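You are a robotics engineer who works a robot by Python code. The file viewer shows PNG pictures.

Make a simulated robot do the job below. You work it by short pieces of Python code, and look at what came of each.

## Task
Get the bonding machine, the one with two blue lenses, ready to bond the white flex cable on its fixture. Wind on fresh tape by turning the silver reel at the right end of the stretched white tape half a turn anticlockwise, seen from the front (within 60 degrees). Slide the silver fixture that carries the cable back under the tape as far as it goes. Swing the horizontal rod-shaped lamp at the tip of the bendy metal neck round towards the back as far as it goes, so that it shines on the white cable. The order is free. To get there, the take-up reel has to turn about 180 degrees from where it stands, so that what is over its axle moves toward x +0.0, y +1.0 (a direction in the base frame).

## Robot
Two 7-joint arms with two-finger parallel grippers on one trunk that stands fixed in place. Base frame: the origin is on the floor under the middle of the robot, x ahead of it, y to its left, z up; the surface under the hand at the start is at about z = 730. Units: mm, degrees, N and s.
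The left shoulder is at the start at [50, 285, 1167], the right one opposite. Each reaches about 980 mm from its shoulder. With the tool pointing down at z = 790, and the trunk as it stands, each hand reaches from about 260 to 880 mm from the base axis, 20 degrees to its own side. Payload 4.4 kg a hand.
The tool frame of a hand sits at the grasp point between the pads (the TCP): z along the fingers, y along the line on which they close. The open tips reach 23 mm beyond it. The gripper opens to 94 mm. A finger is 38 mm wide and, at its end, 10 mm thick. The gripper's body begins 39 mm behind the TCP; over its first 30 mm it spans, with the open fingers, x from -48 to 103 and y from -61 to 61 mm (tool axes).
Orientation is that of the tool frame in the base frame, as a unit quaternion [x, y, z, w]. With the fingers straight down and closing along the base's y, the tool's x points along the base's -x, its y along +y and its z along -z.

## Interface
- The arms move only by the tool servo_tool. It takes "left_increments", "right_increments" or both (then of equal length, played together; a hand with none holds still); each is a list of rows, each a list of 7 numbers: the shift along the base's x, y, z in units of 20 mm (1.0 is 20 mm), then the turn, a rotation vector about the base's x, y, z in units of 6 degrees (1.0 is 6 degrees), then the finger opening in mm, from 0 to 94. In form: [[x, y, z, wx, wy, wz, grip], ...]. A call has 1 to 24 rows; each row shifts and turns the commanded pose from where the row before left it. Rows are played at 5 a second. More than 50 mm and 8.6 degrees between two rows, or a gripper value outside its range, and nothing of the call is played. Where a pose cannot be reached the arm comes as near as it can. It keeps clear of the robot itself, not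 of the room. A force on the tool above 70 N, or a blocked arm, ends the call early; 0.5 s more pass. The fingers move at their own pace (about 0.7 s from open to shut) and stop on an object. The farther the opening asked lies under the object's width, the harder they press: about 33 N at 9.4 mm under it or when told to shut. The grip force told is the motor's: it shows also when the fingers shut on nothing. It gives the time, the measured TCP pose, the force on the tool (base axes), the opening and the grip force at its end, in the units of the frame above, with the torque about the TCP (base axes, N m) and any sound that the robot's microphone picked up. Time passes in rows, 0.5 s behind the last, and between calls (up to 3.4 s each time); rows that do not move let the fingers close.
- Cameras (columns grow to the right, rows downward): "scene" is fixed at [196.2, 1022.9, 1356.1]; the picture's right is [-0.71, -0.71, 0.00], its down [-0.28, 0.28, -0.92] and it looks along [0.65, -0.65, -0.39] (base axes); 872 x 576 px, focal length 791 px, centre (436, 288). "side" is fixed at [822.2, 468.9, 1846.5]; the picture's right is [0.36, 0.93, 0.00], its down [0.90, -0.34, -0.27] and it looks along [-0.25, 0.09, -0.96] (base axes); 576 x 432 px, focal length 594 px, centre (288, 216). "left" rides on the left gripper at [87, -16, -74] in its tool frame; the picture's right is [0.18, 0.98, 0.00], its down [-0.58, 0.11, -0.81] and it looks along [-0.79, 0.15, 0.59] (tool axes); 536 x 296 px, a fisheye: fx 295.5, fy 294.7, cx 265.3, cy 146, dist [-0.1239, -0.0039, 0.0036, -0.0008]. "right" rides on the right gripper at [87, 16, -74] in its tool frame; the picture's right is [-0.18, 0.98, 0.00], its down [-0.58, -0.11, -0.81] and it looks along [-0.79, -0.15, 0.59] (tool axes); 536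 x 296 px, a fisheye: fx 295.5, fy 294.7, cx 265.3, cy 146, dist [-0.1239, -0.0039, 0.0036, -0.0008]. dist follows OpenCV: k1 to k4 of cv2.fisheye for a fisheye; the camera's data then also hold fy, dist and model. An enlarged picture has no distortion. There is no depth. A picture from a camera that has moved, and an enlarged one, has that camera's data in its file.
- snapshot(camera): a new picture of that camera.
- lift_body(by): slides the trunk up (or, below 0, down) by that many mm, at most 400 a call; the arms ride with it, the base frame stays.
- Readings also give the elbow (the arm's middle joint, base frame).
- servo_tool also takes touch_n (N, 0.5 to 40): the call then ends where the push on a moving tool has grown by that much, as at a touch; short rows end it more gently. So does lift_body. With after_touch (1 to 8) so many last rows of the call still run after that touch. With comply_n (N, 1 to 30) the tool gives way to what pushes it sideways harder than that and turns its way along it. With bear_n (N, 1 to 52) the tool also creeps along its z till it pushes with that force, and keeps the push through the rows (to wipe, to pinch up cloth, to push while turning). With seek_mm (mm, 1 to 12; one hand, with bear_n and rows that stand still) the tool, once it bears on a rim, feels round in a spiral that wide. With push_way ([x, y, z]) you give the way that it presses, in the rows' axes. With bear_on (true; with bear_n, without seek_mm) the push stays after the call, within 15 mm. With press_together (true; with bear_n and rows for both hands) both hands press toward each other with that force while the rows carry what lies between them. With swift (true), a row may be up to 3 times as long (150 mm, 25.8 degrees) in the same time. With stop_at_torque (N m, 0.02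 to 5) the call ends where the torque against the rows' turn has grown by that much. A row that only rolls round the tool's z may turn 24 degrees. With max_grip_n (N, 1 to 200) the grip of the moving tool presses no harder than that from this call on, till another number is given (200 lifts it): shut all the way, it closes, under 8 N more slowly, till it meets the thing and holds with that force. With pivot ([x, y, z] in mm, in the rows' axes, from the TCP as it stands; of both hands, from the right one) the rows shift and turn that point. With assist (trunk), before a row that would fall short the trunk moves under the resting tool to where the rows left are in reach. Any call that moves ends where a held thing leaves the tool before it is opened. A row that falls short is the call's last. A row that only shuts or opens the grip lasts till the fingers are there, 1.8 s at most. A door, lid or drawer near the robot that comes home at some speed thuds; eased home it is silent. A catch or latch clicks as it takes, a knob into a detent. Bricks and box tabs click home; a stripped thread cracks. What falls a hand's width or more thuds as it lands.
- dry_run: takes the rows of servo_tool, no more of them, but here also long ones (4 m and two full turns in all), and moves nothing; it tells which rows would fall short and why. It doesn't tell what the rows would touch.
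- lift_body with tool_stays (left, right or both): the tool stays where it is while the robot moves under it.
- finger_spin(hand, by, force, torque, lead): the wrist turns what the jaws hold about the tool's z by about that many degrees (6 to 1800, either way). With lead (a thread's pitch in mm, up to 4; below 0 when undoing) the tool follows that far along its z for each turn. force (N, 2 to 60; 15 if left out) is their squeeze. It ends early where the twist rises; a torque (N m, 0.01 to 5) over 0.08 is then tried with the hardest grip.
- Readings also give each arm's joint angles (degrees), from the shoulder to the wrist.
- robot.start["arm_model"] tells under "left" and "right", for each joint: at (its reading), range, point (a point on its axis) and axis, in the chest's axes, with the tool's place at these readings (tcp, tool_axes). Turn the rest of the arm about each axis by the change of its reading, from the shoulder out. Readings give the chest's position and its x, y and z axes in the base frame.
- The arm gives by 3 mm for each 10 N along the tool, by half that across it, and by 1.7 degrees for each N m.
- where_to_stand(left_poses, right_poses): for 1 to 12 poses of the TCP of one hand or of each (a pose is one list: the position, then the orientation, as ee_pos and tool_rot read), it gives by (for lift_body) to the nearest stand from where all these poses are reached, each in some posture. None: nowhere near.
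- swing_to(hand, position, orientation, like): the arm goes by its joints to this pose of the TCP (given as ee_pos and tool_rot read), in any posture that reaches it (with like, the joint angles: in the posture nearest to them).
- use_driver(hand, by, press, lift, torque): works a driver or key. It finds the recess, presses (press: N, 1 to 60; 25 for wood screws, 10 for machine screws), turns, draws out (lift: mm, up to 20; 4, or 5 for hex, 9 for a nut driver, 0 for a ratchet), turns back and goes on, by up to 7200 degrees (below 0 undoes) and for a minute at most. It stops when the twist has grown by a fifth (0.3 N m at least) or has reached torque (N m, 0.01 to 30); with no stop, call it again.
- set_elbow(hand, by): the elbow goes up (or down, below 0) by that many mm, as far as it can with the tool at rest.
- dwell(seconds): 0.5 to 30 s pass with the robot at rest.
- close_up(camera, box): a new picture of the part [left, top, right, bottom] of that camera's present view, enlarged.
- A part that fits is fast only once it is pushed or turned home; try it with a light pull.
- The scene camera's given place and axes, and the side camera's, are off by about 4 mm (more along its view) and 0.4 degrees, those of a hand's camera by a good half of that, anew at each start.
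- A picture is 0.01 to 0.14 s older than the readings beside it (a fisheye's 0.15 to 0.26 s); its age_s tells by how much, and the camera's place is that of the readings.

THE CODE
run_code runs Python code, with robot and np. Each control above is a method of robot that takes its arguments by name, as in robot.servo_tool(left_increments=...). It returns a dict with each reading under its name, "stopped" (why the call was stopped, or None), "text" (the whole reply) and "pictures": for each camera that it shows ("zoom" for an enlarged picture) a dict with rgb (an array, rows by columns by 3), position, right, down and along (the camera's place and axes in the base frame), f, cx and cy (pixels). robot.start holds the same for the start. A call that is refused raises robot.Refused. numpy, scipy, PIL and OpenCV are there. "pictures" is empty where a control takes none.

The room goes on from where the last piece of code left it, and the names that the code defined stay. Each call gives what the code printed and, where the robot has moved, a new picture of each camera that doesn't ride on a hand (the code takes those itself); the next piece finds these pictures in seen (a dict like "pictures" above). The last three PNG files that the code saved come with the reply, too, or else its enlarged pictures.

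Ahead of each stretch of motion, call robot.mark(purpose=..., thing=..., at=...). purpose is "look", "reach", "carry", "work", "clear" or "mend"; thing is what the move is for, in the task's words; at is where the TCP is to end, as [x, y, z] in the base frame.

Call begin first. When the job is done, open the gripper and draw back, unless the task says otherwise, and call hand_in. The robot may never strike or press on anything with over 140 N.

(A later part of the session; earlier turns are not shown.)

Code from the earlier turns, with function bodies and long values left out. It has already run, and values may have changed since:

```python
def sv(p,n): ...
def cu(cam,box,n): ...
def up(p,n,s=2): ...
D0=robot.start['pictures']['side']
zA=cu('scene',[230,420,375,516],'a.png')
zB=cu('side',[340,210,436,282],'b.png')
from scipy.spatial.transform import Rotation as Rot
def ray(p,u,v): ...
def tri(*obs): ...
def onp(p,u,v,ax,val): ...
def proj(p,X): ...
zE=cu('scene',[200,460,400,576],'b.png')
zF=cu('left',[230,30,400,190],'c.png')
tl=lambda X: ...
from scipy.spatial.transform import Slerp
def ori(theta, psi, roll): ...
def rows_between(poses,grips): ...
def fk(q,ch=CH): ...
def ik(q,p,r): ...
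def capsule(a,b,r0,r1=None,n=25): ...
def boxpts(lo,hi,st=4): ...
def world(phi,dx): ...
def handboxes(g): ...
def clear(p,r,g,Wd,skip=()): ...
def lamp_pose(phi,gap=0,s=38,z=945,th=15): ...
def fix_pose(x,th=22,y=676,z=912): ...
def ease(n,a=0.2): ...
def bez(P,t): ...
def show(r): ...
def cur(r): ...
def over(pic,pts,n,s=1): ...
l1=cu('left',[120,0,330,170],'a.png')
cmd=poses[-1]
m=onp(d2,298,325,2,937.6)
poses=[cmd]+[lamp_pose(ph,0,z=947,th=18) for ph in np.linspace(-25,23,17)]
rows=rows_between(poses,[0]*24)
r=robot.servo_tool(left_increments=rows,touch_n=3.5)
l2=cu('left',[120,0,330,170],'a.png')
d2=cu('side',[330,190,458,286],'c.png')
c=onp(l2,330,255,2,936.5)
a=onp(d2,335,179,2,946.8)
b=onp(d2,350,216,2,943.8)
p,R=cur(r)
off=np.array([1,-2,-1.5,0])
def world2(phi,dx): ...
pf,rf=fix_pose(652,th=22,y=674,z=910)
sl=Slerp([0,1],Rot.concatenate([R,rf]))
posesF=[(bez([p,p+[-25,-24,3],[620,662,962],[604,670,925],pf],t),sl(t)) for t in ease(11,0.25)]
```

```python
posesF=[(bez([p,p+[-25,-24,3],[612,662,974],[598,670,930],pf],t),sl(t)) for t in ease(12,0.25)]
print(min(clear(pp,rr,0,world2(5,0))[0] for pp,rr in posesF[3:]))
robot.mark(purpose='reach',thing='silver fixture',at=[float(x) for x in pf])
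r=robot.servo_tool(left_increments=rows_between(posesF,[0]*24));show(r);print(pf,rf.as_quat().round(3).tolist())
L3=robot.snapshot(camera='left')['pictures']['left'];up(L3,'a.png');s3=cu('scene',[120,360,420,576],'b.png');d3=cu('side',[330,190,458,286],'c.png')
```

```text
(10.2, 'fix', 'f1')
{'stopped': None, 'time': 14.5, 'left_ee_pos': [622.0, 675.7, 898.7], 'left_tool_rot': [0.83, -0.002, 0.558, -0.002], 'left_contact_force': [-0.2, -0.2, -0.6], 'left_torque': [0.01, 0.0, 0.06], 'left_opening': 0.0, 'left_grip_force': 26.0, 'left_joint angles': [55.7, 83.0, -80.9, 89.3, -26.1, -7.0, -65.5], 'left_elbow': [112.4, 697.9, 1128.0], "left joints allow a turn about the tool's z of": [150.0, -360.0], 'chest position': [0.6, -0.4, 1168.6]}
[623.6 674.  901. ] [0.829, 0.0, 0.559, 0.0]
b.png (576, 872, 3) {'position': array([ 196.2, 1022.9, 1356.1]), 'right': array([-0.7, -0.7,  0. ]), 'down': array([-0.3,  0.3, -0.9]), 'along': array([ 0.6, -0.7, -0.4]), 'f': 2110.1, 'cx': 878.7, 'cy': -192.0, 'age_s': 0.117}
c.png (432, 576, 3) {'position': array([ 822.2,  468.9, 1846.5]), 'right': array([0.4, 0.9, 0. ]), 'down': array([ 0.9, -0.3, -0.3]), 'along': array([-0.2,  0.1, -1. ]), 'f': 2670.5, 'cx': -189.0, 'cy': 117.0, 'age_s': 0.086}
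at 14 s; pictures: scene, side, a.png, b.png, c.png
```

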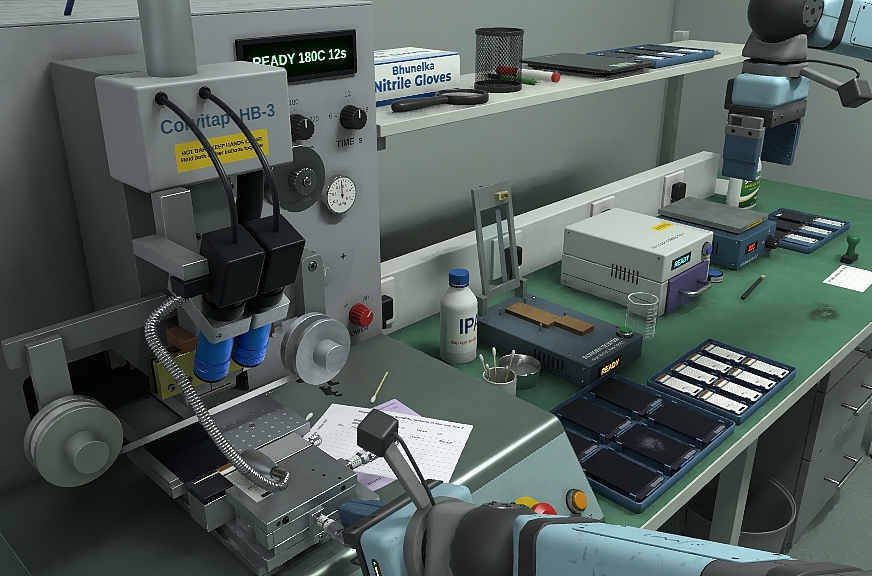

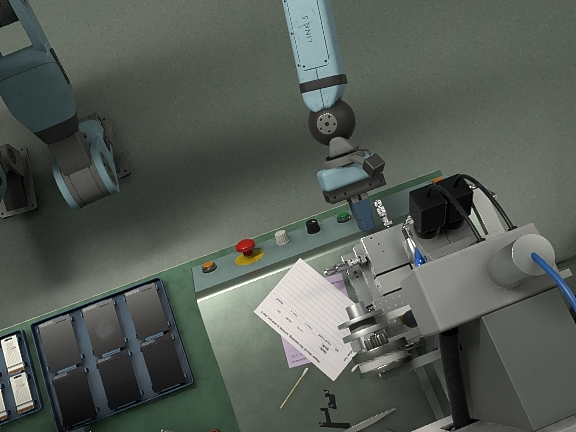

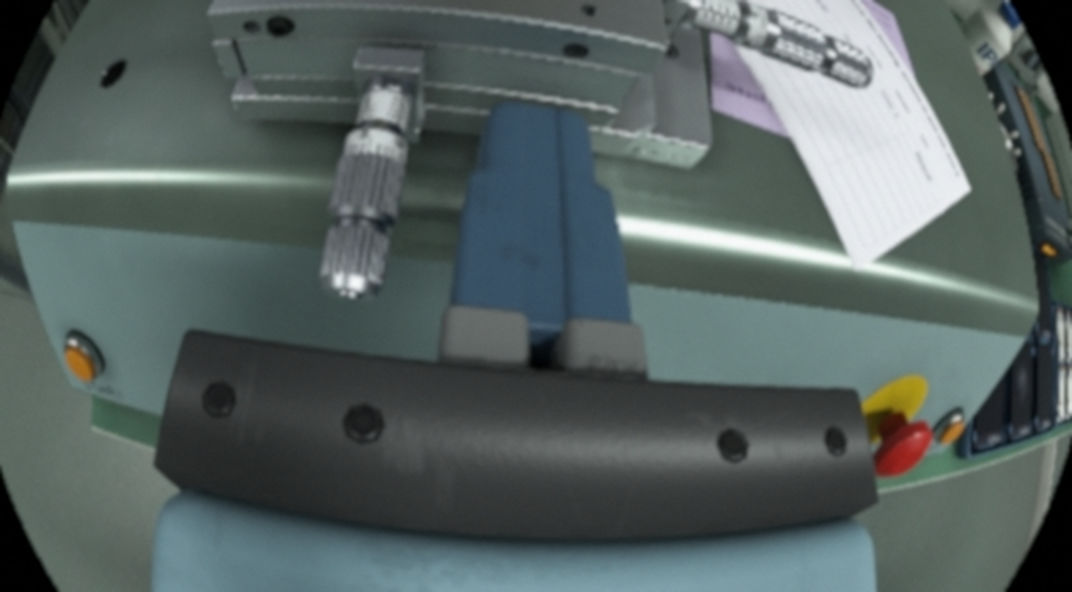

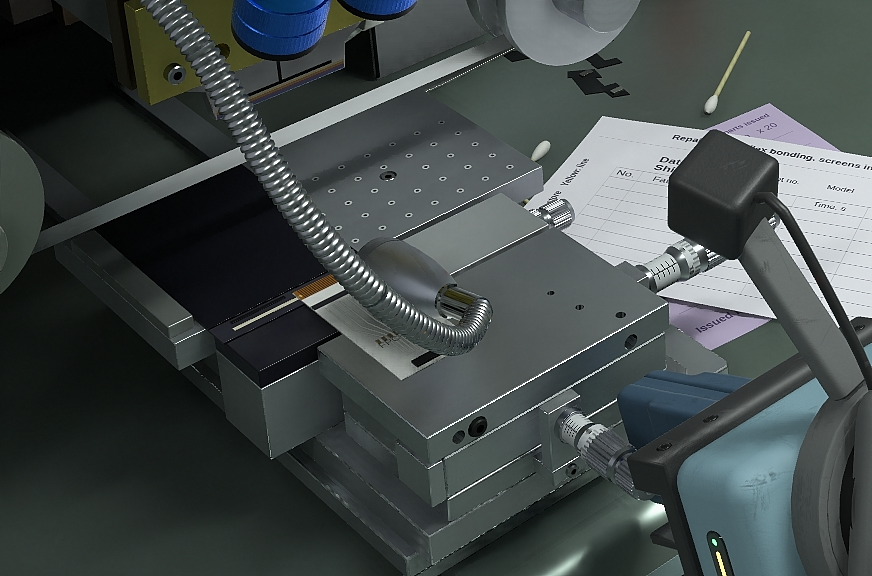

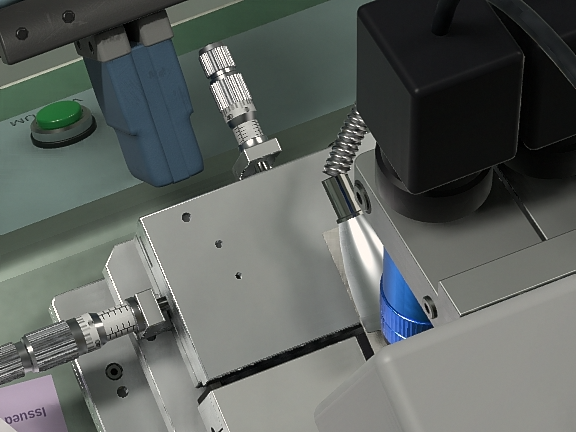

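```python
p,R=cur(r)
rows=[[4/20,0,2/20,0,0,0,0]]*2+[[4/20,0,0,0,0,0,0]]*7+[[2/20,0,0,0,0,0,0]]*11
robot.mark(purpose='work',thing='silver fixture',at=[float(p[0]+52),float(p[1]),float(p[2]+4)])
r=robot.servo_tool(left_increments=rows,touch_n=12);show(r);print(r['text'][-400:])
L4=robot.snapshot(camera='left')['pictures']['left'];up(L4,'a.png');s4=cu('scene',[120,360,420,576],'b.png');d4=cu('side',[330,190,458,286],'c.png')
```

```text
{'stopped': "stopped in row 19 (left hand): the force on the tool changed by as much as was asked; the commanded pose now lies on the row's line, as far along as the tool got", 'time': 18.8, 'left_ee_pos': [671.2, 675.1, 903.6], 'left_tool_rot': [0.829, -0.001, 0.559, -0.002], 'left_contact_force': [-3.5, 0.0, 0.3], 'left_torque': [0.03, -0.03, 0.0], 'left_opening': 0.0, 'left_grip_force': 25.5, 'left_joint angles': [68.0, 77.1, -91.6, 82.2, -14.9, -5.4, -75.0], 'left_elbow': [153.5, 690.6, 1126.9], "left joints allow a turn about the tool's z of": [160.0, -360.0], 'chest position': [0.3, -0.5, 1168.6]}
301.8, 1216.1]
left joints allow a turn about the tool's z of: [160.0, -360.0]
trunk travel left (down, up): [-247.0, 317.0]
chest position: [0.3, -0.5, 1168.6]
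chest axes: [[1.0, 0.0, 0.0003], [0.0, 1.0, -0.0001], [-0.0003, 0.0001, 1.0]]
stopped in row 19 (left hand): the force on the tool changed by as much as was asked; the commanded pose now lies on the row's line, as far along as the tool got
b.png (576, 872, 3) {'position': array([ 196.2, 1022.9, 1356.1]), 'right': array([-0.7, -0.7,  0. ]), 'down': array([-0.3,  0.3, -0.9]), 'along': array([ 0.6, -0.7, -0.4]), 'f': 2110.1, 'cx': 878.7, 'cy': -192.0, 'age_s': 0.066}
c.png (432, 576, 3) {'position': array([ 822.2,  468.9, 1846.5]), 'right': array([0.4, 0.9, 0. ]), 'down': array([ 0.9, -0.3, -0.3]), 'along': array([-0.2,  0.1, -1. ]), 'f': 2670.5, 'cx': -189.0, 'cy': 117.0, 'age_s': 0.103}
at 19 s; pictures: scene, side, a.png, b.png, c.png
```

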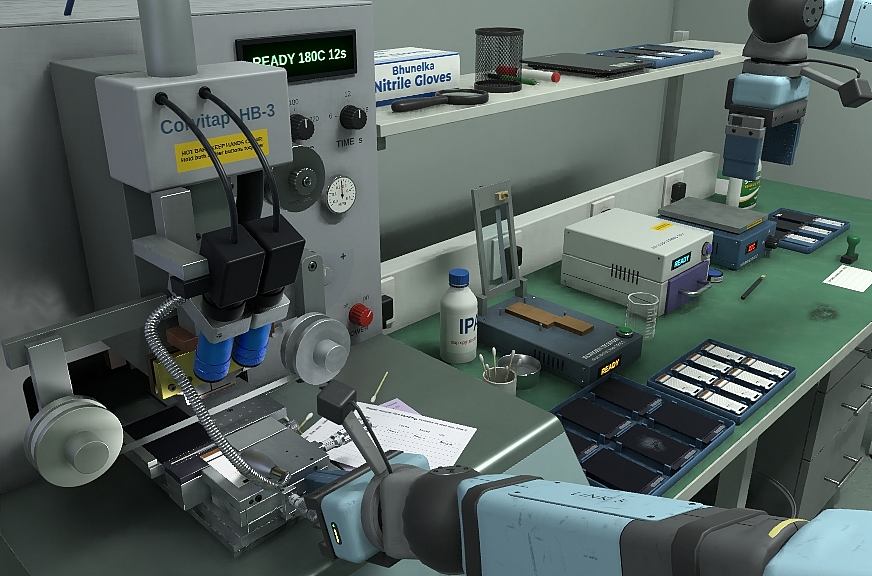

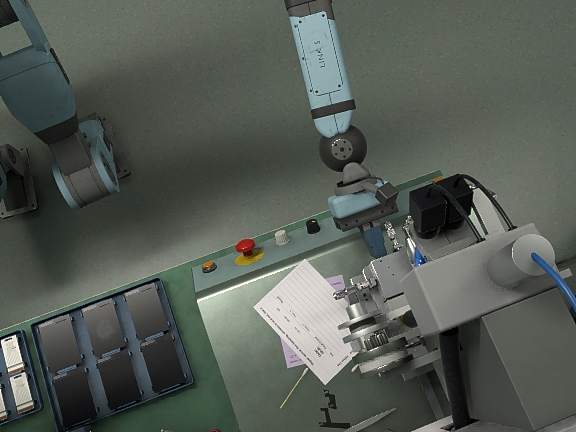

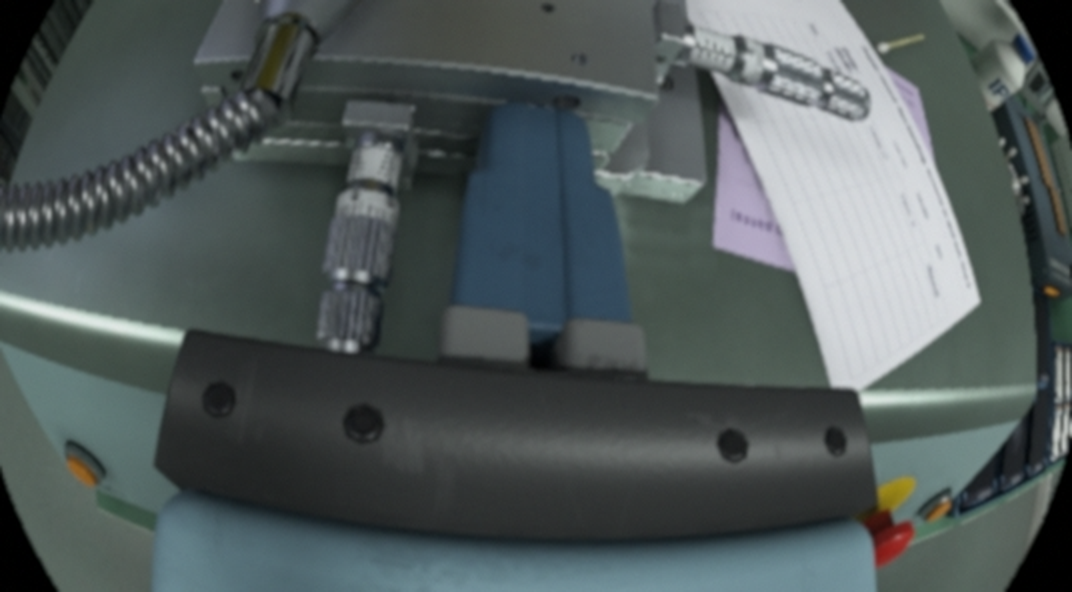

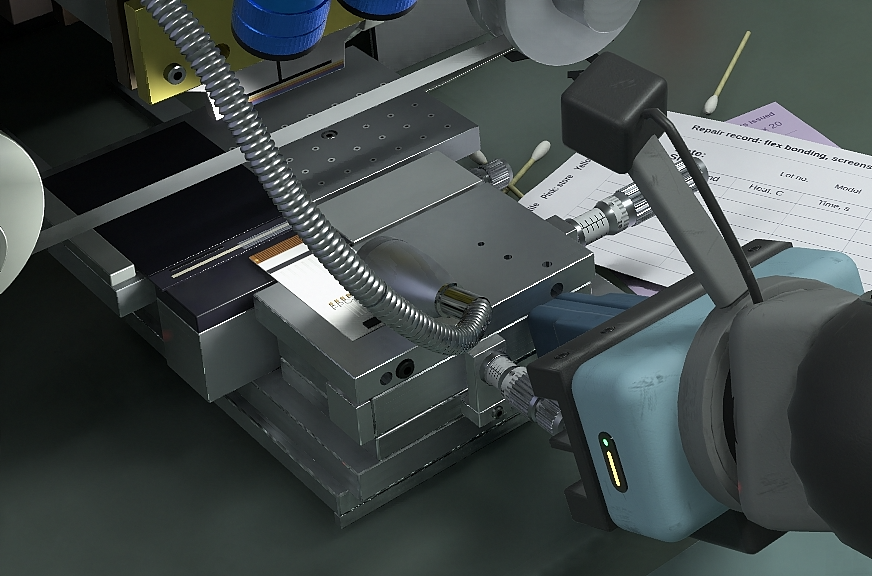

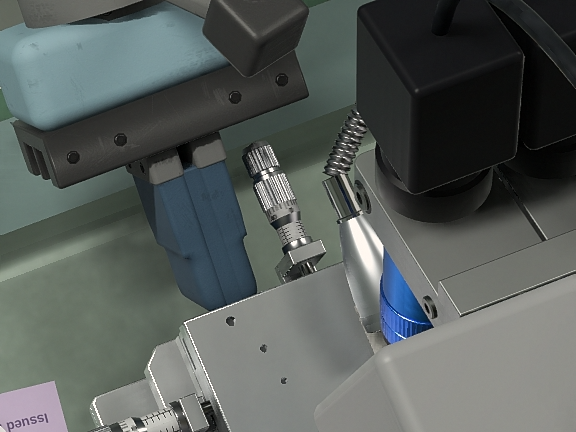

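```python
print(onp(d3,186,217,2,922),onp(d4,231,321,2,922))
print(onp(s3,620,315,2,922),onp(s4,547,264,2,922))
print('bond pads',onp(s4,248,257,2,922),onp(s4,257,265,2,922),onp(s4,297,236,2,922))
print('hot bar edge if x=791',onp(s4,345,68,0,789),onp(s4,218,119,0,789))
for a,b in [((299,258),(302,260)),((254,311),(253,309)),((334,380),(326,385))]: print('paper',onp(D0,*a,2,862),onp(D0,*b,2,862))
s5=cu('scene',[110,350,330,496],'a.png');d5=cu('side',[290,270,440,400],'b.png')
```

```text
[665.6 671.3 922. ] [705.8 671.4 922. ]
[668.1 672.3 922. ] [708.6 672.1 922. ]
bond pads [785.8 743.3 922. ] [779.3 743.5 922. ] [784.8 724.5 922. ]
hot bar edge if x=791 [789.  696.1 976.9] [789.  745.4 977.4]
paper [643.5 556.9 862. ] [648.5 560.4 862. ]
paper [700.  455.5 862. ] [696.3 455.1 862. ]
paper [848.6 537.6 862. ] [851.2 522.8 862. ]
a.png (576, 872, 3) {'position': array([ 196.2, 1022.9, 1356.1]), 'right': array([-0.7, -0.7,  0. ]), 'down': array([-0.3,  0.3, -0.9]), 'along': array([ 0.6, -0.7, -0.4]), 'f': 3121.7, 'cx': 1288.2, 'cy': -244.6, 'age_s': 0.066}
b.png (432, 576, 3) {'position': array([ 822.2,  468.9, 1846.5]), 'right': array([0.4, 0.9, 0. ]), 'down': array([ 0.9, -0.3, -0.3]), 'along': array([-0.2,  0.1, -1. ]), 'f': 1972.1, 'cx': 32.1, 'cy': -179.4, 'age_s': 0.103}
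at 19 s; pictures: a.png, b.png
```

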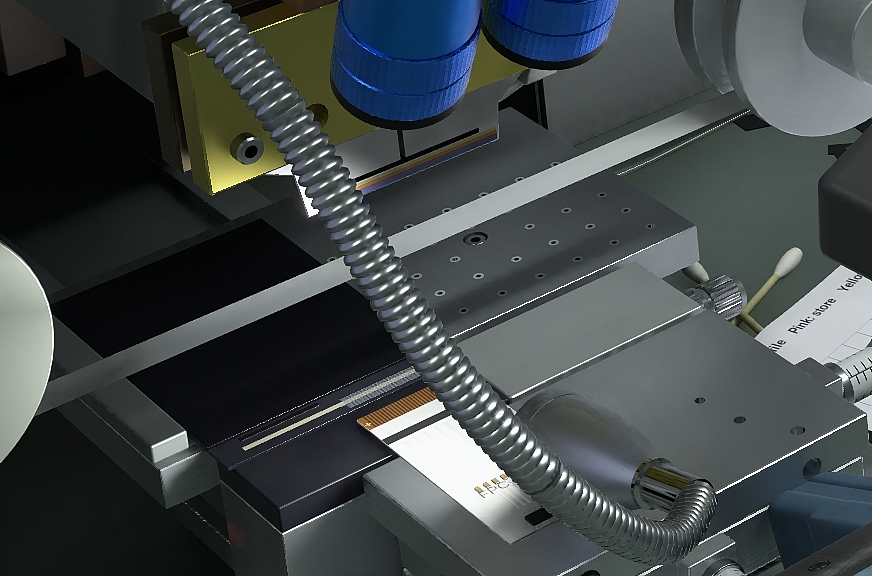

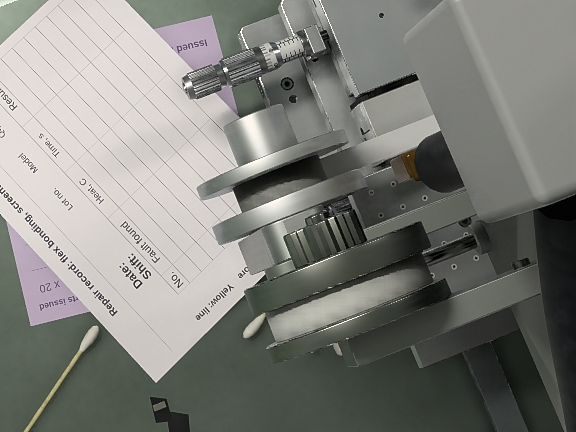

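```python
s6=cu('scene',[180,425,300,505],'a.png');d6=cu('side',[384,235,444,280],'b.png');l6=cu('left',[70,0,220,70],'c.png')
```

```text
a.png (576, 872, 3) {'position': array([ 196.2, 1022.9, 1356.1]), 'right': array([-0.7, -0.7,  0. ]), 'down': array([-0.3,  0.3, -0.9]), 'along': array([ 0.6, -0.7, -0.4]), 'f': 5697.2, 'cx': 1847.2, 'cy': -986.4, 'age_s': 0.066}
b.png (432, 576, 3) {'position': array([ 822.2,  468.9, 1846.5]), 'right': array([0.4, 0.9, 0. ]), 'down': array([ 0.9, -0.3, -0.3]), 'along': array([-0.2,  0.1, -1. ]), 'f': 5697.2, 'cx': -921.6, 'cy': -182.4, 'age_s': 0.103}
c.png (536, 536, 3) {'position': array([ 635.6,  690.4, 1011.1]), 'right': array([ 0.1, -1. ,  0.2]), 'down': array([-1. , -0.1, -0.2]), 'along': array([ 0.3, -0.1, -1. ]), 'f': 594.4, 'cx': 630.8, 'cy': 584.3, 'age_s': 0.217}
at 19 s; pictures: a.png, b.png, c.png
```

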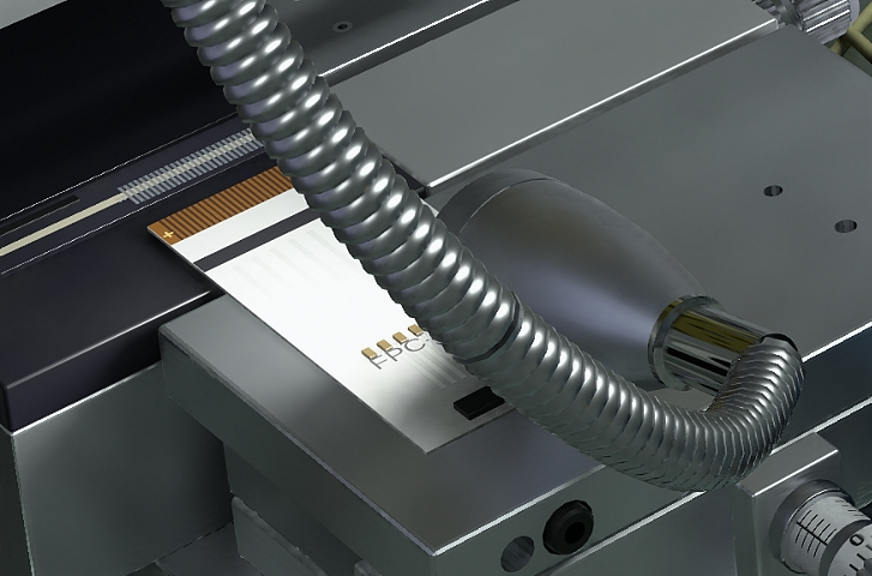

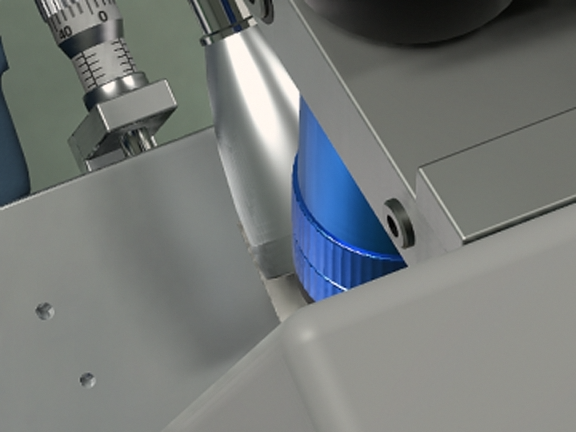

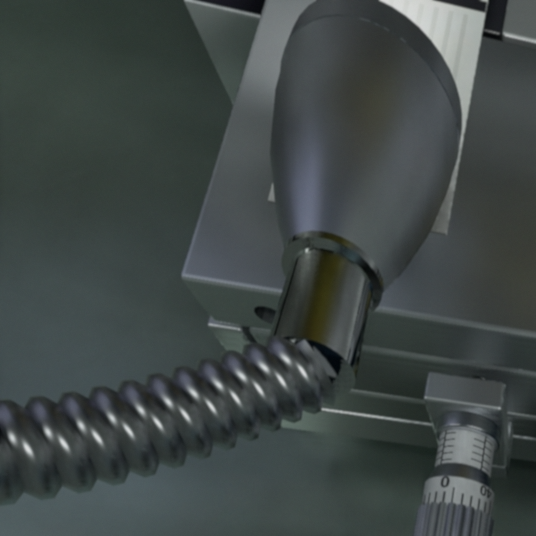

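```python
print('cable FL now',onp(s6,424,453,2,922),'before',onp(zA,166,495,2,922))
print('cable RL now',onp(s6,147,226,2,922),'before',onp(zE,72,111,2,922))
print('connector base',onp(s6,467,421,2,922),onp(s6,454,409,2,922),'top',onp(s6,467,415,1,onp(s6,467,421,2,922)[1]))
print('screen pads',onp(s6,118,189,2,921.5),onp(s6,135,205,2,921.5),'screen edge',onp(s6,0,273,2,921.5),onp(s6,140,209,2,921.5))
print('cable front corners by hand cam',onp(l6,268,200,2,920.5),onp(l6,447,234,2,920.5),'fixture FL',onp(l6,182,275,2,920))
print('FL tri',tri((s6,465,553),(l6,182,275)),'cable FL tri',tri((s6,424,453),(l6,268,200)))
p,R=cur(r);tl=lambda X:R.inv().apply(X-p)
for n,a,b in [('cube top near',(618,126),(300,0)),('cube top front-left',(562,97),(309,25)),('cube top front-right',(612,52),(258,50))]:
    X,e=tri((s4,*a),(d4,*b));print(n,tl(X),e)
for n,a,b,c in [('screwL',(561,357),(281,80),(109,199)),('screwL2',(605,331),(235,97),(181.5,211.5)),('screwR',(756,246),(73,157),(417.5,220))]:
    X,e=tri((s4,*a),(d4,*b));o,d=ray(L4,*c);Y=o+d*np.dot(X-o,d);print(n,tl(X),e,tl(Y),X-Y)
s7=cu('scene',[170,280,300,400],'a.png');s8=cu('scene',[290,365,470,576],'b.png');d7=cu('side',[320,150,450,280],'c.png')
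```

```text
cable FL now [719.5 743.3 922. ] before [690.7 742.6 922. ]
cable RL now [785.5 743.  922. ] before [756.9 742.6 922. ]
connector base [721.2 736.2 922. ] [724.4 736.  922. ] top [721.1 736.2 923. ]
screen pads [796.2 741.2 921.5] [791.4 741.4 921.5] screen edge [790.3 761.2 921.5] [790.2 741.4 921.5]
cable front corners by hand cam [718.9 743.1 920.5] [718.8 713.8 920.5] fixture FL [702.1 752.6 920. ]
FL tri (array([699.6, 750.5, 922.6]), [0.5, 0.5]) cable FL tri (array([719.2, 743.1, 921.3]), [0.8, 0.8])
cube top near [ 99.  -31.5 -87.4] [5.4, 5.4]
cube top front-left [108.7 -34.  -76.8] [0.4, 0.4]
cube top front-right [115.1 -13.5 -76.4] [0.1, 0.1]
screwL [ 26.8 -42.4 -47.9] [1.2, 1.2] [ 26.1 -41.6 -48.8] [1.2 0.7 0.3]
screwL2 [ 27.2 -24.9 -47.9] [1.4, 1.4] [ 26.5 -23.3 -49. ] [1.4 1.7 0.2]
screwR [ 28.4  37.1 -48.7] [0.7, 0.7] [ 28.3  37.5 -49.6] [ 0.9  0.3 -0.3]
a.png (576, 872, 3) {'position': array([ 196.2, 1022.9, 1356.1]), 'right': array([-0.7, -0.7,  0. ]), 'down': array([-0.3,  0.3, -0.9]), 'along': array([ 0.6, -0.7, -0.4]), 'f': 3798.1, 'cx': 1400.8, 'cy': 38.4, 'age_s': 0.066}
b.png (576, 872, 3) {'position': array([ 196.2, 1022.9, 1356.1]), 'right': array([-0.7, -0.7,  0. ]), 'down': array([-0.3,  0.3, -0.9]), 'along': array([ 0.6, -0.7, -0.4]), 'f': 2160.1, 'cx': 588.9, 'cy': -210.2, 'age_s': 0.066}
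c.png (432, 576, 3) {'position': array([ 822.2,  468.9, 1846.5]), 'right': array([0.4, 0.9, 0. ]), 'down': array([ 0.9, -0.3, -0.3]), 'along': array([-0.2,  0.1, -1. ]), 'f': 1972.1, 'cx': -34.3, 'cy': 219.3, 'age_s': 0.103}
at 19 s; pictures: a.png, b.png, c.png
```

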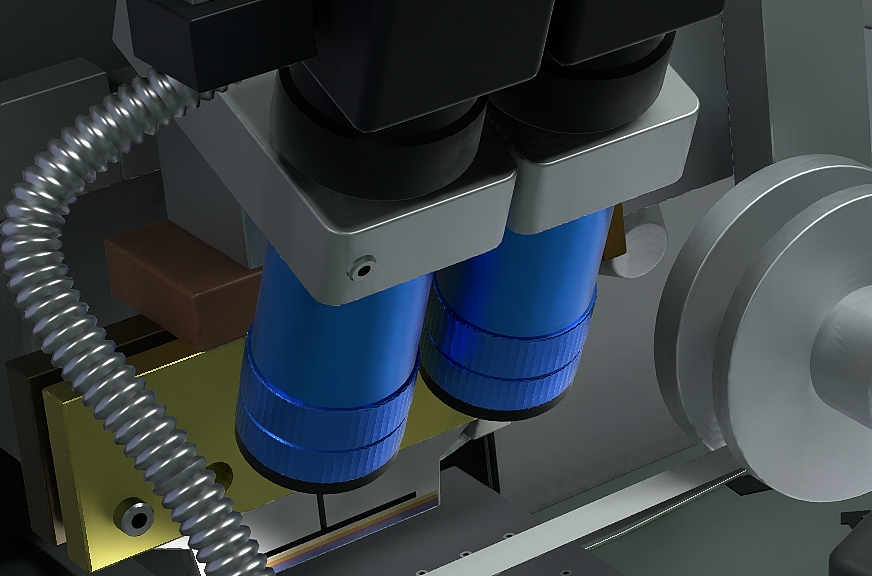

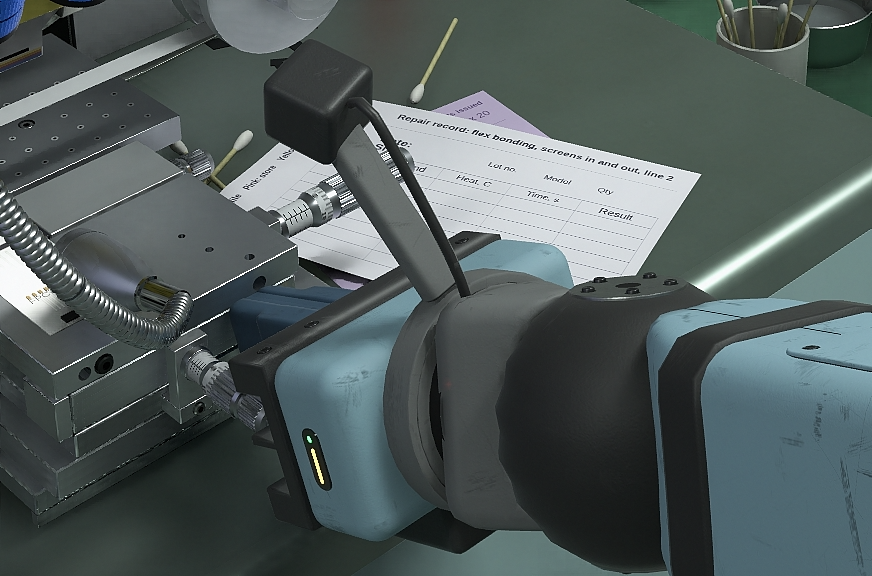

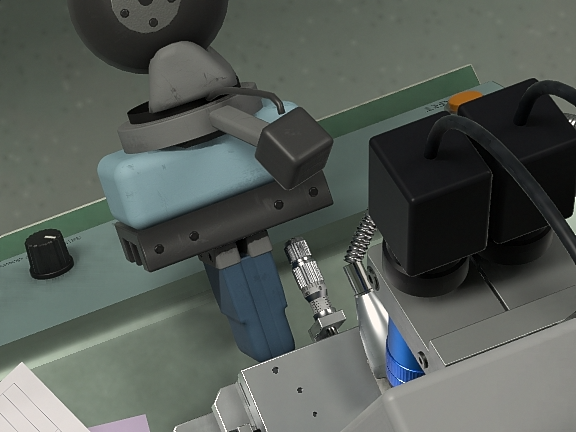

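```python
lb=onp(s7,495,372,1,707);lt=onp(s7,578,78,1,707);print('lens',lb,lt,onp(s7,315,438,1,743),onp(s7,378,135,1,743))
print('tape front edge z950/955',[onp(s5,*uv,0,786) for uv in[(40,412),(400,257),(745,110)]],[onp(s5,*uv,0,797) for uv in[(50,381),(388,236),(730,92)]])
print('tape tri',[ (onp(l2,400,8,2,z),onp(zF,250,400,2,z),onp(s5,400,257,2,z)) for z in (950,955,960)])
Rc=np.array([[0.18,0.98,0],[-0.58,0.11,-0.81],[-0.79,0.15,0.59]]);Cc=np.array([87,-16,-74])-12*Rc[2]
def disc(c,ax,r,n=40):
    ax=np.array(ax,float);ax/=np.linalg.norm(ax);u=np.cross(ax,[0,1,0.01]);u/=np.linalg.norm(u);v=np.cross(ax,u);a=np.linspace(0,2*np.pi,n,endpoint=False)[:,None]
    return np.c_[np.array(c)+r*(np.cos(a)*u+np.sin(a)*v),np.zeros(n)]
def cyl(a,b,r,m=12,n=32):
    a=np.array(a,float);b=np.array(b,float);return np.vstack([disc(a+(b-a)*t,b-a,r,n) for t in np.linspace(0,1,m)])
dl=np.array([np.cos(np.radians(4.5)),np.sin(np.radians(4.5)),-0.165]);dl/=np.linalg.norm(dl);PV2=np.array([674.3,718.5,945.5])
W3=dict(fix=boxpts((701,655,905),(800,753,921.5),5),vac=boxpts((798,634,905),(860,780,922),8),micF=capsule((654,708,908),(701,708,908),8),micR=np.r_[capsule((729,588,909),(729,655,909),8),boxpts((721,640,900),(737,652,919))],
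 lamp=np.vstack([disc(PV2+s*dl,dl,np.interp(s,[0,14,22,30,38,46,55],[5,6,8.5,10.5,11.8,12.5,12.5]),24) for s in np.linspace(0,55,20)]),
 neck=world(0,0)['neck'],lens=np.r_[cyl(lb,lt,15.5,20),cyl(lb+[0,36,0],lt+[0,36,0],15.5),boxpts((700,687,1073),(740,765,1100)),boxpts((667,686,1108),(720,765,1165),8)],
 hub=cyl((758.5,597,978.5),(779,597,978.5),14.3,6),flange=cyl((778.5,597,978.5),(803,597,978.5),35,4,64),tape=boxpts((785,620,953),(797,820,958)),bar=boxpts((776,660,977),(800,780,1040),6))
def clear2(p,r,g,Wd=W3,skip=(),k=5):
    out=[];hb=dict(ft1=((-19,g/2,0),(19,g/2+10,23)),ft2=((-19,-g/2-10,0),(19,-g/2,23)),fb1=((-20,g/2,-55),(20,g/2+14,0)),fb2=((-20,-g/2-14,-55),(20,-g/2,0)),rail=((-28,-51,-62),(28,51,-39)),box=((-31,-51,-97),(31,51,-62)),sb=((-50,-17,-95),(-30,17,-58)),strut=((30,-25,-110),(90,2,-80)),wr=((-40,-40,-210),(40,40,-97)))
    ri=r.inv().as_matrix()
    for n,P in Wd.items():
        L=(P[:,:3]-p)@ri.T
        for h,(lo,hi) in hb.items():
            if (n,h[0]) in skip: continue
            out.append((round(float((np.linalg.norm(np.maximum(0,np.maximum(np.array(lo)-L,L-np.array(hi))),axis=1)-P[:,3]).min()),1),n,h))
        out.append((round(float((np.linalg.norm(np.maximum(0,np.abs((L-Cc)@Rc.T)-13),axis=1)-P[:,3]).min()),1),n,'cam'))
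    return sorted(out)[:k]
def drag_pose(x,y,z,th,psi,ro):
    r=ori(th,psi,ro);return np.array([x,y,z])-r.apply([-19,-9,23]),r
res=[]
for th in (12,16,20,24,28):
  for psi in (45,52,59,66,73):
    for ro in (4,10,18,26):
      for x in (742,747,752):
        c=min(clear2(*drag_pose(x+dx,724,921.5,th,psi,ro),0,skip=[('fix','f')])[0] for dx in(0,12))
        res.append((c,th,psi,ro,x))
for x in sorted(res)[::-1][:15]:print(x)
```

```text
lens [ 743.8  707.  1028.1] [ 706.7  707.  1098.1] [ 744.9  743.  1028.2] [ 710.3  743.  1098.1]
tape front edge z950/955 [array([786. , 813.9, 959.2]), array([786. , 726.6, 959.2]), array([786. , 627.9, 958.8])] [array([797. , 806.7, 958.3]), array([797. , 723.4, 958.7]), array([797. , 624.6, 958.4])]
tape tri [(array([794. , 750.7, 950. ]), array([802.1, 700.4, 950. ]), array([799.7, 719.7, 950. ])), (array([787.7, 747.5, 955. ]), array([795.6, 697.5, 955. ]), array([792.3, 723.4, 955. ])), (array([781.3, 744.3, 960. ]), array([789. , 694.6, 960. ]), array([784.8, 727.2, 960. ]))]
((0.0, 'lens', 'cam'), 24, 45, 10, 752)
((0.0, 'lens', 'cam'), 24, 45, 4, 752)
((0.0, 'lamp', 'fb2'), 28, 52, 26, 747)
((0.0, 'lamp', 'fb2'), 28, 52, 26, 742)
((0.0, 'lamp', 'fb2'), 28, 52, 18, 742)
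((0.0, 'lamp', 'fb2'), 28, 52, 10, 742)
((0.0, 'lamp', 'fb2'), 28, 45, 26, 752)
((0.0, 'lamp', 'fb2'), 28, 45, 18, 752)
((0.0, 'lamp', 'fb2'), 24, 59, 26, 742)
((0.0, 'lamp', 'fb2'), 24, 52, 26, 752)
((0.0, 'lamp', 'fb2'), 24, 52, 26, 747)
((0.0, 'lamp', 'fb2'), 24, 52, 26, 742)
((0.0, 'lamp', 'fb2'), 24, 52, 18, 747)
((0.0, 'lamp', 'fb2'), 24, 52, 18, 742)
((0.0, 'lamp', 'fb2'), 24, 52, 10, 742)
at 19 s; pictures: none, as the robot has not moved
```

```python
for a in [(750,724,921.5,14,58,4),(752,722,921.5,16,60,8),(754,720,921.5,16,55,8),(754,720,921.5,20,60,15)]:
    for dx in(0,12):
        print(a,dx,clear2(*drag_pose(a[0]+dx,*a[1:]),0,skip=[('fix','f')],k=7))
```

```text
(750, 724, 921.5, 14, 58, 4) 0 [(-4.0, 'micR', 'sb'), (0.0, 'fix', 'sb'), (4.2, 'lamp', 'fb2'), (5.1, 'fix', 'rail'), (7.5, 'lens', 'cam'), (7.6, 'bar', 'rail'), (8.5, 'lamp', 'ft2')]
(750, 724, 921.5, 14, 58, 4) 12 [(-5.1, 'micR', 'sb'), (0.0, 'fix', 'sb'), (0.0, 'hub', 'box'), (1.4, 'bar', 'rail'), (2.8, 'tape', 'rail'), (3.2, 'lens', 'cam'), (4.0, 'fix', 'rail')]
(752, 722, 921.5, 16, 60, 8) 0 [(-0.2, 'micR', 'sb'), (2.8, 'bar', 'rail'), (3.5, 'fix', 'sb'), (3.6, 'lens', 'cam'), (4.2, 'hub', 'box'), (5.7, 'fix', 'rail'), (6.6, 'lamp', 'fb2')]
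(752, 722, 921.5, 16, 60, 8) 12 [(-2.1, 'micR', 'sb'), (0.0, 'bar', 'rail'), (0.0, 'hub', 'box'), (0.0, 'tape', 'rail'), (0.6, 'lens', 'cam'), (1.2, 'flange', 'rail'), (2.3, 'flange', 'box')]
(754, 720, 921.5, 16, 55, 8) 0 [(0.5, 'micR', 'sb'), (1.4, 'fix', 'sb'), (1.6, 'lens', 'cam'), (5.6, 'fix', 'rail'), (7.7, 'lamp', 'fb2'), (8.0, 'bar', 'rail'), (9.5, 'hub', 'box')]
(754, 720, 921.5, 16, 55, 8) 12 [(-1.3, 'micR', 'sb'), (0.0, 'hub', 'box'), (0.0, 'lens', 'cam'), (1.8, 'bar', 'rail'), (2.1, 'fix', 'sb'), (2.1, 'tape', 'ft1'), (3.0, 'tape', 'rail')]
(754, 720, 921.5, 20, 60, 15) 0 [(0.0, 'lens', 'cam'), (0.7, 'bar', 'rail'), (1.0, 'hub', 'box'), (2.9, 'micR', 'sb'), (6.1, 'fix', 'rail'), (7.1, 'tape', 'rail'), (7.5, 'lamp', 'fb2')]
(754, 720, 921.5, 20, 60, 15) 12 [(0.0, 'bar', 'rail'), (0.0, 'flange', 'box'), (0.0, 'flange', 'rail'), (0.0, 'hub', 'box'), (0.0, 'lens', 'cam'), (0.0, 'tape', 'rail'), (1.9, 'micR', 'sb')]
at 19 s; pictures: none, as the robot has not moved
```

```python
import time
def lampcloud(phi,n=16,m=12):
    d=np.array([np.cos(np.radians(phi)),np.sin(np.radians(phi)),-0.165]);d/=np.linalg.norm(d)
    return np.vstack([disc(PV2+[0,1,1]+s*d,d,np.interp(s,[0,14,22,30,38,46,55],[5,6,8.5,10.3,11.3,11.8,11.8]),n) for s in np.linspace(0,55,m)])
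def mkworld(phi):
    w=dict(W3);w['lamp']=lampcloud(phi);w['tape']=boxpts((786,620,958),(797,820,960),6);w['deck']=boxpts((640,500,861),(800,860,862),20);return w
def HB(g):
    return np.array([((-19,g/2,0),(19,g/2+10,23)),((-19,-g/2-10,0),(19,-g/2,23)),((-20,g/2,-55),(20,g/2+14,0)),((-20,-g/2-14,-55),(20,-g/2,0)),((-28,-51,-62),(28,51,-39)),((-31,-51,-97),(31,51,-62)),((-50,-17,-95),(-30,17,-58)),((30,-25,-110),(90,2,-80)),((-40,-40,-210),(40,40,-97))],float)
def sdf(L,c,h):
    q=np.abs(L-c)-h;return np.linalg.norm(np.maximum(q,0),axis=-1)+np.minimum(q.max(-1),0)
def thin(P,st):
    _,i=np.unique(np.round(P[:,:3]/st),axis=0,return_index=True);return P[i]
def mk(phi):
    w=mkworld(phi);A=np.vstack([thin(v,5 if k in('lamp','neck','lens','hub') else 9) for k,v in w.items() if k not in('fix','vac')]);A=A[A[:,0]<792];F=w['fix'];F=thin(F[F[:,2]>921],8)
    def score(v,g):
        x,y,th,psi,ro=v;r=ori(th,psi,ro);M=r.as_matrix()
        C=np.array([[a,b,23] for a in(-18,18) for b in(-g/2-9,g/2+9)])@M.T
        p=np.array([x,y,922])-C[C[:,2].argmin()];B=HB(g);c=B.mean(1)[:,None];h=(B[:,1]-B[:,0])[:,None]/2;m=1e9
        for dx in(0,12):
            L=(A[:,:3]-p-[dx,0,0])@M
            m=min(m,(sdf(L[None],c,h)-A[:,3]).min(),(sdf((L-Cc)@Rc.T,0,13)-A[:,3]).min(),sdf(((F[:,:3]-p-[dx,0,0])@M)[None],c[4:],h[4:]).min())
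        return m
    return score
rng=np.random.default_rng(0);t0=time.time()
lo=np.array([720,717,12,-25,-180]);hi=np.array([752,740,60,80,180])
for phi,g in ((4.5,0),(4.5,60),(-76,0),(-35,0)):
    sc=mk(phi);V=rng.uniform(lo,hi,(700,5));S=np.array([sc(v,g) for v in V]);out=[]
    for i in S.argsort()[::-1][:5]:
        v,s=V[i],S[i]
        for k in range(160):
            u=np.clip(v+rng.normal(size=5)*[4,3,4,7,12]*(1-k/180),lo,hi);su=sc(u,g)
            if su>s:v,s=u,su
        print(phi,g,round(s,1),v)
    print(time.time()-t0)
```

```text
4.5 0 3.0 [745.7 717.   35.4  34.5  93.9]
4.5 0 3.8 [743.4 717.1  35.9  45.5  97. ]
4.5 0 2.7 [747.3 717.6  33.7  55.7 -69.9]
4.5 0 1.5 [752.  718.6  32.   35.8 110. ]
4.5 0 4.0 [745.8 717.   20.2  52.7  17.9]
7.430075168609619
4.5 60 6.6 [748.9 722.6  19.1  64.4 -38.2]
4.5 60 6.2 [748.5 723.5  18.6  65.7 -39.5]
4.5 60 6.7 [750.2 717.3  18.5  52.4 -39.9]
4.5 60 6.0 [750.3 726.   17.1  65.8 146.4]
4.5 60 6.8 [748.4 720.   18.9  64.9 143. ]
15.045645713806152
-76 0 4.0 [732.  732.8  30.1  63.5 141.9]
-76 0 6.0 [720.8 717.6  36.9  70.7 139.1]
-76 0 6.3 [728.4 722.3  33.9  65.9 140.4]
-76 0 5.9 [733.  724.6  31.2  62.8 144.7]
-76 0 6.8 [747.4 718.3  29.4  52.2 148. ]
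22.404063940048218
-35 0 -0.0 [750.6 724.8  31.6  54.5 -33.2]
-35 0 -0.9 [747.  722.6  33.8  55.9 145.5]
-35 0 -1.1 [ 725.1  728.9   42.3   40.  -161.2]
-35 0 0.6 [723.1 726.7  43.2  14.4 -50.8]
-35 0 -2.7 [737.1 728.1  37.7  36.7 -77. ]
29.23753261566162
at 19 s; pictures: none, as the robot has not moved
```

```python
sc=mk(4.5);t0=time.time()
for g in (30,45,60,75,94):
  for ymin in (720,725):
    lo=np.array([735,ymin,12,20,-80]);hi=np.array([753,735,40,85,0])
    best=(-9,None)
    for rep in range(2):
        v=np.array([748,ymin+1,19,58,-40+10*rep]);s=sc(v,g)
        for k in range(220):
            u=np.clip(v+rng.normal(size=5)*[2,2,2,5,6]*(1-k/240),lo,hi);su=sc(u,g)
            if su>s:v,s=u,su
        if s>best[0]:best=(s,v)
    print(g,ymin,round(best[0],1),best[1])
print(time.time()-t0)
```

```text
30 720 3.8 [753.  722.1  25.4  51.8 -35.7]
30 725 3.6 [752.5 725.   24.5  56.4 -36.5]
45 720 6.4 [748.9 720.   21.9  60.7 -37. ]
45 725 5.2 [751.  725.3  20.9  61.7 -36. ]
60 720 6.8 [748.7 720.9  18.9  65.  -37. ]
60 725 6.1 [749.5 725.   18.   66.1 -37.9]
75 720 6.8 [748.1 721.4  16.7  67.1 -41.9]
75 725 6.0 [748.  725.   14.1  67.5 -42.8]
94 720 3.3 [753.  721.4  13.3  67.  -45.9]
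94 725 2.1 [750.6 725.1  13.4  61.9 -47.2]
21.29386568069458
at 19 s; pictures: none, as the robot has not moved
```

```python
Wn=mkworld(4.5);G=58
def dpose(x,y,z,th=19.3,psi=64,ro=-37.5,g=G):
    r=ori(th,psi,ro);return np.array([x,y,z])-r.apply([-18,g/2+9,23]),r
for a in [(749,723,922),(761,723,922),(749,723,927),(752,723,930)]:
    pp,rr=dpose(*a);print(a,pp,clear2(pp,rr,G,Wn,skip=[('fix','f')],k=9))
for back in (15,30,45,60,80):
    best=[]
    for ddx in np.arange(-60,10,5):
        for dz in (6,12,18):
          for psi in (40,48,56,64):
            pp,rr=dpose(750+ddx,723-back,922+dz,psi=psi);best.append((clear2(pp,rr,G,Wn,skip=[('fix','f')],k=1)[0],ddx,dz,psi))
    print(back,sorted(best)[::-1][:3])
```

```text
(749, 723, 922) [727.7 723.  964.9] [(5.6, 'lens', 'cam'), (6.2, 'lamp', 'fb1'), (6.3, 'lamp', 'ft1'), (6.6, 'fix', 'rail'), (11.4, 'neck', 'fb2'), (12.3, 'micR', 'rail'), (14.9, 'neck', 'ft2'), (14.9, 'tape', 'ft1'), (15.6, 'fix', 'box')]
(761, 723, 922) [739.7 723.  964.9] [(6.5, 'tape', 'ft1'), (6.9, 'fix', 'rail'), (7.0, 'tape', 'fb1'), (7.1, 'bar', 'rail'), (8.4, 'lens', 'rail'), (8.8, 'hub', 'box'), (12.3, 'micR', 'rail'), (13.9, 'bar', 'fb1'), (14.0, 'micR', 'box')]
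(749, 723, 927) [727.7 723.  969.9] [(5.0, 'lamp', 'fb1'), (5.3, 'lamp', 'ft1'), (5.7, 'lens', 'cam'), (11.4, 'fix', 'rail'), (12.2, 'neck', 'fb2'), (12.6, 'tape', 'ft1'), (14.4, 'lens', 'rail'), (14.5, 'bar', 'rail'), (15.4, 'neck', 'ft2')]
(752, 723, 930) [730.7 723.  972.9] [(7.2, 'lamp', 'fb1'), (7.5, 'lens', 'cam'), (7.6, 'lamp', 'ft1'), (9.0, 'tape', 'ft1'), (10.4, 'lens', 'rail'), (11.3, 'bar', 'rail'), (13.7, 'bar', 'fb1'), (14.2, 'fix', 'rail'), (14.3, 'bar', 'ft1')]
15 [((11.7, 'lamp', 'ft1'), np.int64(0), 6, 56), ((11.5, 'tape', 'ft1'), np.int64(0), 12, 56), ((11.3, 'tape', 'ft1'), np.int64(0), 6, 64)]
30 [((17.1, 'fix', 'rail'), np.int64(-5), 6, 48), ((16.6, 'tape', 'ft1'), np.int64(-5), 6, 56), ((16.5, 'lamp', 'ft1'), np.int64(-60), 12, 64)]
45 [((30.9, 'lamp', 'ft1'), np.int64(-55), 18, 64), ((30.4, 'neck', 'ft1'), np.int64(-60), 12, 64), ((30.1, 'lamp', 'ft1'), np.int64(-50), 18, 64)]
60 [((37.7, 'micR', 'ft1'), np.int64(-60), 18, 64), ((35.4, 'neck', 'ft2'), np.int64(-60), 18, 56), ((34.2, 'micR', 'ft1'), np.int64(-55), 18, 64)]
80 [((36.6, 'micR', 'ft1'), np.int64(-60), 18, 48), ((36.4, 'micR', 'ft1'), np.int64(-60), 18, 64), ((36.4, 'micR', 'ft1'), np.int64(-60), 18, 56)]
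at 19 s; pictures: none, as the robot has not moved
```

```python
from scipy.interpolate import CubicSpline,PchipInterpolator
p,R=cur(r)
def path(keys,n,a=0.2):
    # keys: (t, x,y,z, th,psi,roll, g)
    K=np.array(keys,float);f=PchipInterpolator(K[:,0],K[:,1:]);V=f(ease(n,a))
    return [(v[:3],ori(*v[3:6])) for v in V],V[:,6]
pa,_=dpose(708,678,941,psi=48,ro=-33);pb,_=dpose(748,700,931,psi=56)
pm,_=dpose(738,688,935,psi=53)
posesM,gs=path([(0,*p,22,0,0,0),(.2,655,668,917,22,4,-3,0),(.45,655,668,962,21,25,-18,25),(.7,*pa,19.3,48,-33,G),(.88,*pm,19.3,53,-37.5,G),(1,*pb,19.3,56,-37.5,G)],17)
posesM[0]=(p,R)
ok=True
for i,((pp,rr),g) in enumerate(zip(posesM,gs)):
    c=clear2(pp,rr,g,Wn,k=3);c2=clear2(pp,rr,gs[max(0,i-2)],Wn,k=1);print(pp,round(g),c,c2)
rows=rows_between(posesM,gs[1:]);print(np.max([np.linalg.norm(x[3:6])*6 for x in rows]))
print(robot.dry_run(left_increments=rows_between(posesM+[dpose(750,723,922),dpose(762,723,922)],list(gs[1:])+[G,G]))['text'])
```

```text
[671.2 675.1 903.6] 0 [(1.5, 'fix', 'ft1'), (1.5, 'fix', 'ft2'), (10.9, 'micF', 'fb2')] [(1.5, 'fix', 'ft1')]
[668.6 674.  904.1] 0 [(4.0, 'fix', 'ft1'), (4.0, 'fix', 'ft2'), (12.0, 'micF', 'fb2')] [(4.0, 'fix', 'ft1')]
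[664.2 672.  905.8] 0 [(8.5, 'fix', 'ft1'), (8.6, 'fix', 'ft2'), (14.0, 'micF', 'fb2')] [(8.5, 'fix', 'ft1')]
[658.8 669.7 909.5] 0 [(13.9, 'fix', 'ft1'), (14.1, 'fix', 'ft2'), (16.3, 'micF', 'fb2')] [(13.9, 'fix', 'ft1')]
[655.1 668.1 915.6] 0 [(17.3, 'fix', 'ft1'), (17.8, 'fix', 'ft2'), (17.9, 'micF', 'fb2')] [(17.3, 'fix', 'ft1')]
[655.  668.  924.8] 2 [(17.4, 'micF', 'fb2'), (18.0, 'micF', 'ft2'), (19.8, 'fix', 'ft1')] [(18.3, 'micF', 'fb2')]
[655.  668.  939.1] 9 [(13.0, 'micF', 'ft2'), (19.4, 'micF', 'fb2'), (23.8, 'fix', 'ft1')] [(17.0, 'micF', 'ft2')]
[655.  668.  953.6] 18 [(18.2, 'neck', 'ft2'), (19.6, 'micF', 'ft2'), (21.6, 'lamp', 'ft2')] [(22.4, 'micF', 'ft2')]
[655.2 668.1 963.7] 27 [(16.0, 'neck', 'ft2'), (19.9, 'lamp', 'ft2'), (29.3, 'fix', 'ft1')] [(20.9, 'neck', 'ft2')]
[660.3 671.8 971.6] 38 [(15.3, 'neck', 'ft2'), (19.0, 'lamp', 'ft2'), (25.5, 'fix', 'ft1')] [(15.6, 'neck', 'ft2')]
[670.  678.  978.3] 50 [(17.1, 'neck', 'ft2'), (18.4, 'lamp', 'ft2'), (20.0, 'fix', 'ft1')] [(14.0, 'neck', 'ft2')]
[681.2 683.9 982.1] 57 [(18.3, 'neck', 'ft2'), (18.6, 'fix', 'ft1'), (22.8, 'lamp', 'ft2')] [(17.6, 'lamp', 'ft2')]
[692.6 687.2 981.9] 58 [(16.5, 'neck', 'ft2'), (17.5, 'fix', 'ft1'), (21.9, 'fix', 'fb1')] [(18.2, 'neck', 'ft2')]
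[706.7 689.4 980. ] 58 [(14.7, 'fix', 'ft1'), (19.3, 'fix', 'fb1'), (20.3, 'neck', 'ft2')] [(14.9, 'fix', 'ft1')]
[717.5 692.3 977.8] 58 [(12.1, 'fix', 'ft1'), (16.8, 'fix', 'fb1'), (17.7, 'lens', 'ft2')] [(12.1, 'fix', 'ft1')]
[722.9 696.6 976.1] 58 [(10.4, 'fix', 'ft1'), (15.0, 'fix', 'fb1'), (16.1, 'lamp', 'ft1')] [(10.4, 'fix', 'ft1')]
[725.7 700.5 974.7] 58 [(9.3, 'fix', 'ft1'), (13.7, 'fix', 'fb1'), (14.9, 'tape', 'ft1')] [(9.3, 'fix', 'ft1')]
[726.9 703.  973.9] 58 [(8.6, 'fix', 'ft1'), (13.1, 'fix', 'fb1'), (13.4, 'tape', 'ft1')] [(8.6, 'fix', 'ft1')]
7.26066936975602
every row is in reach
at 19 s; pictures: scene, side
```

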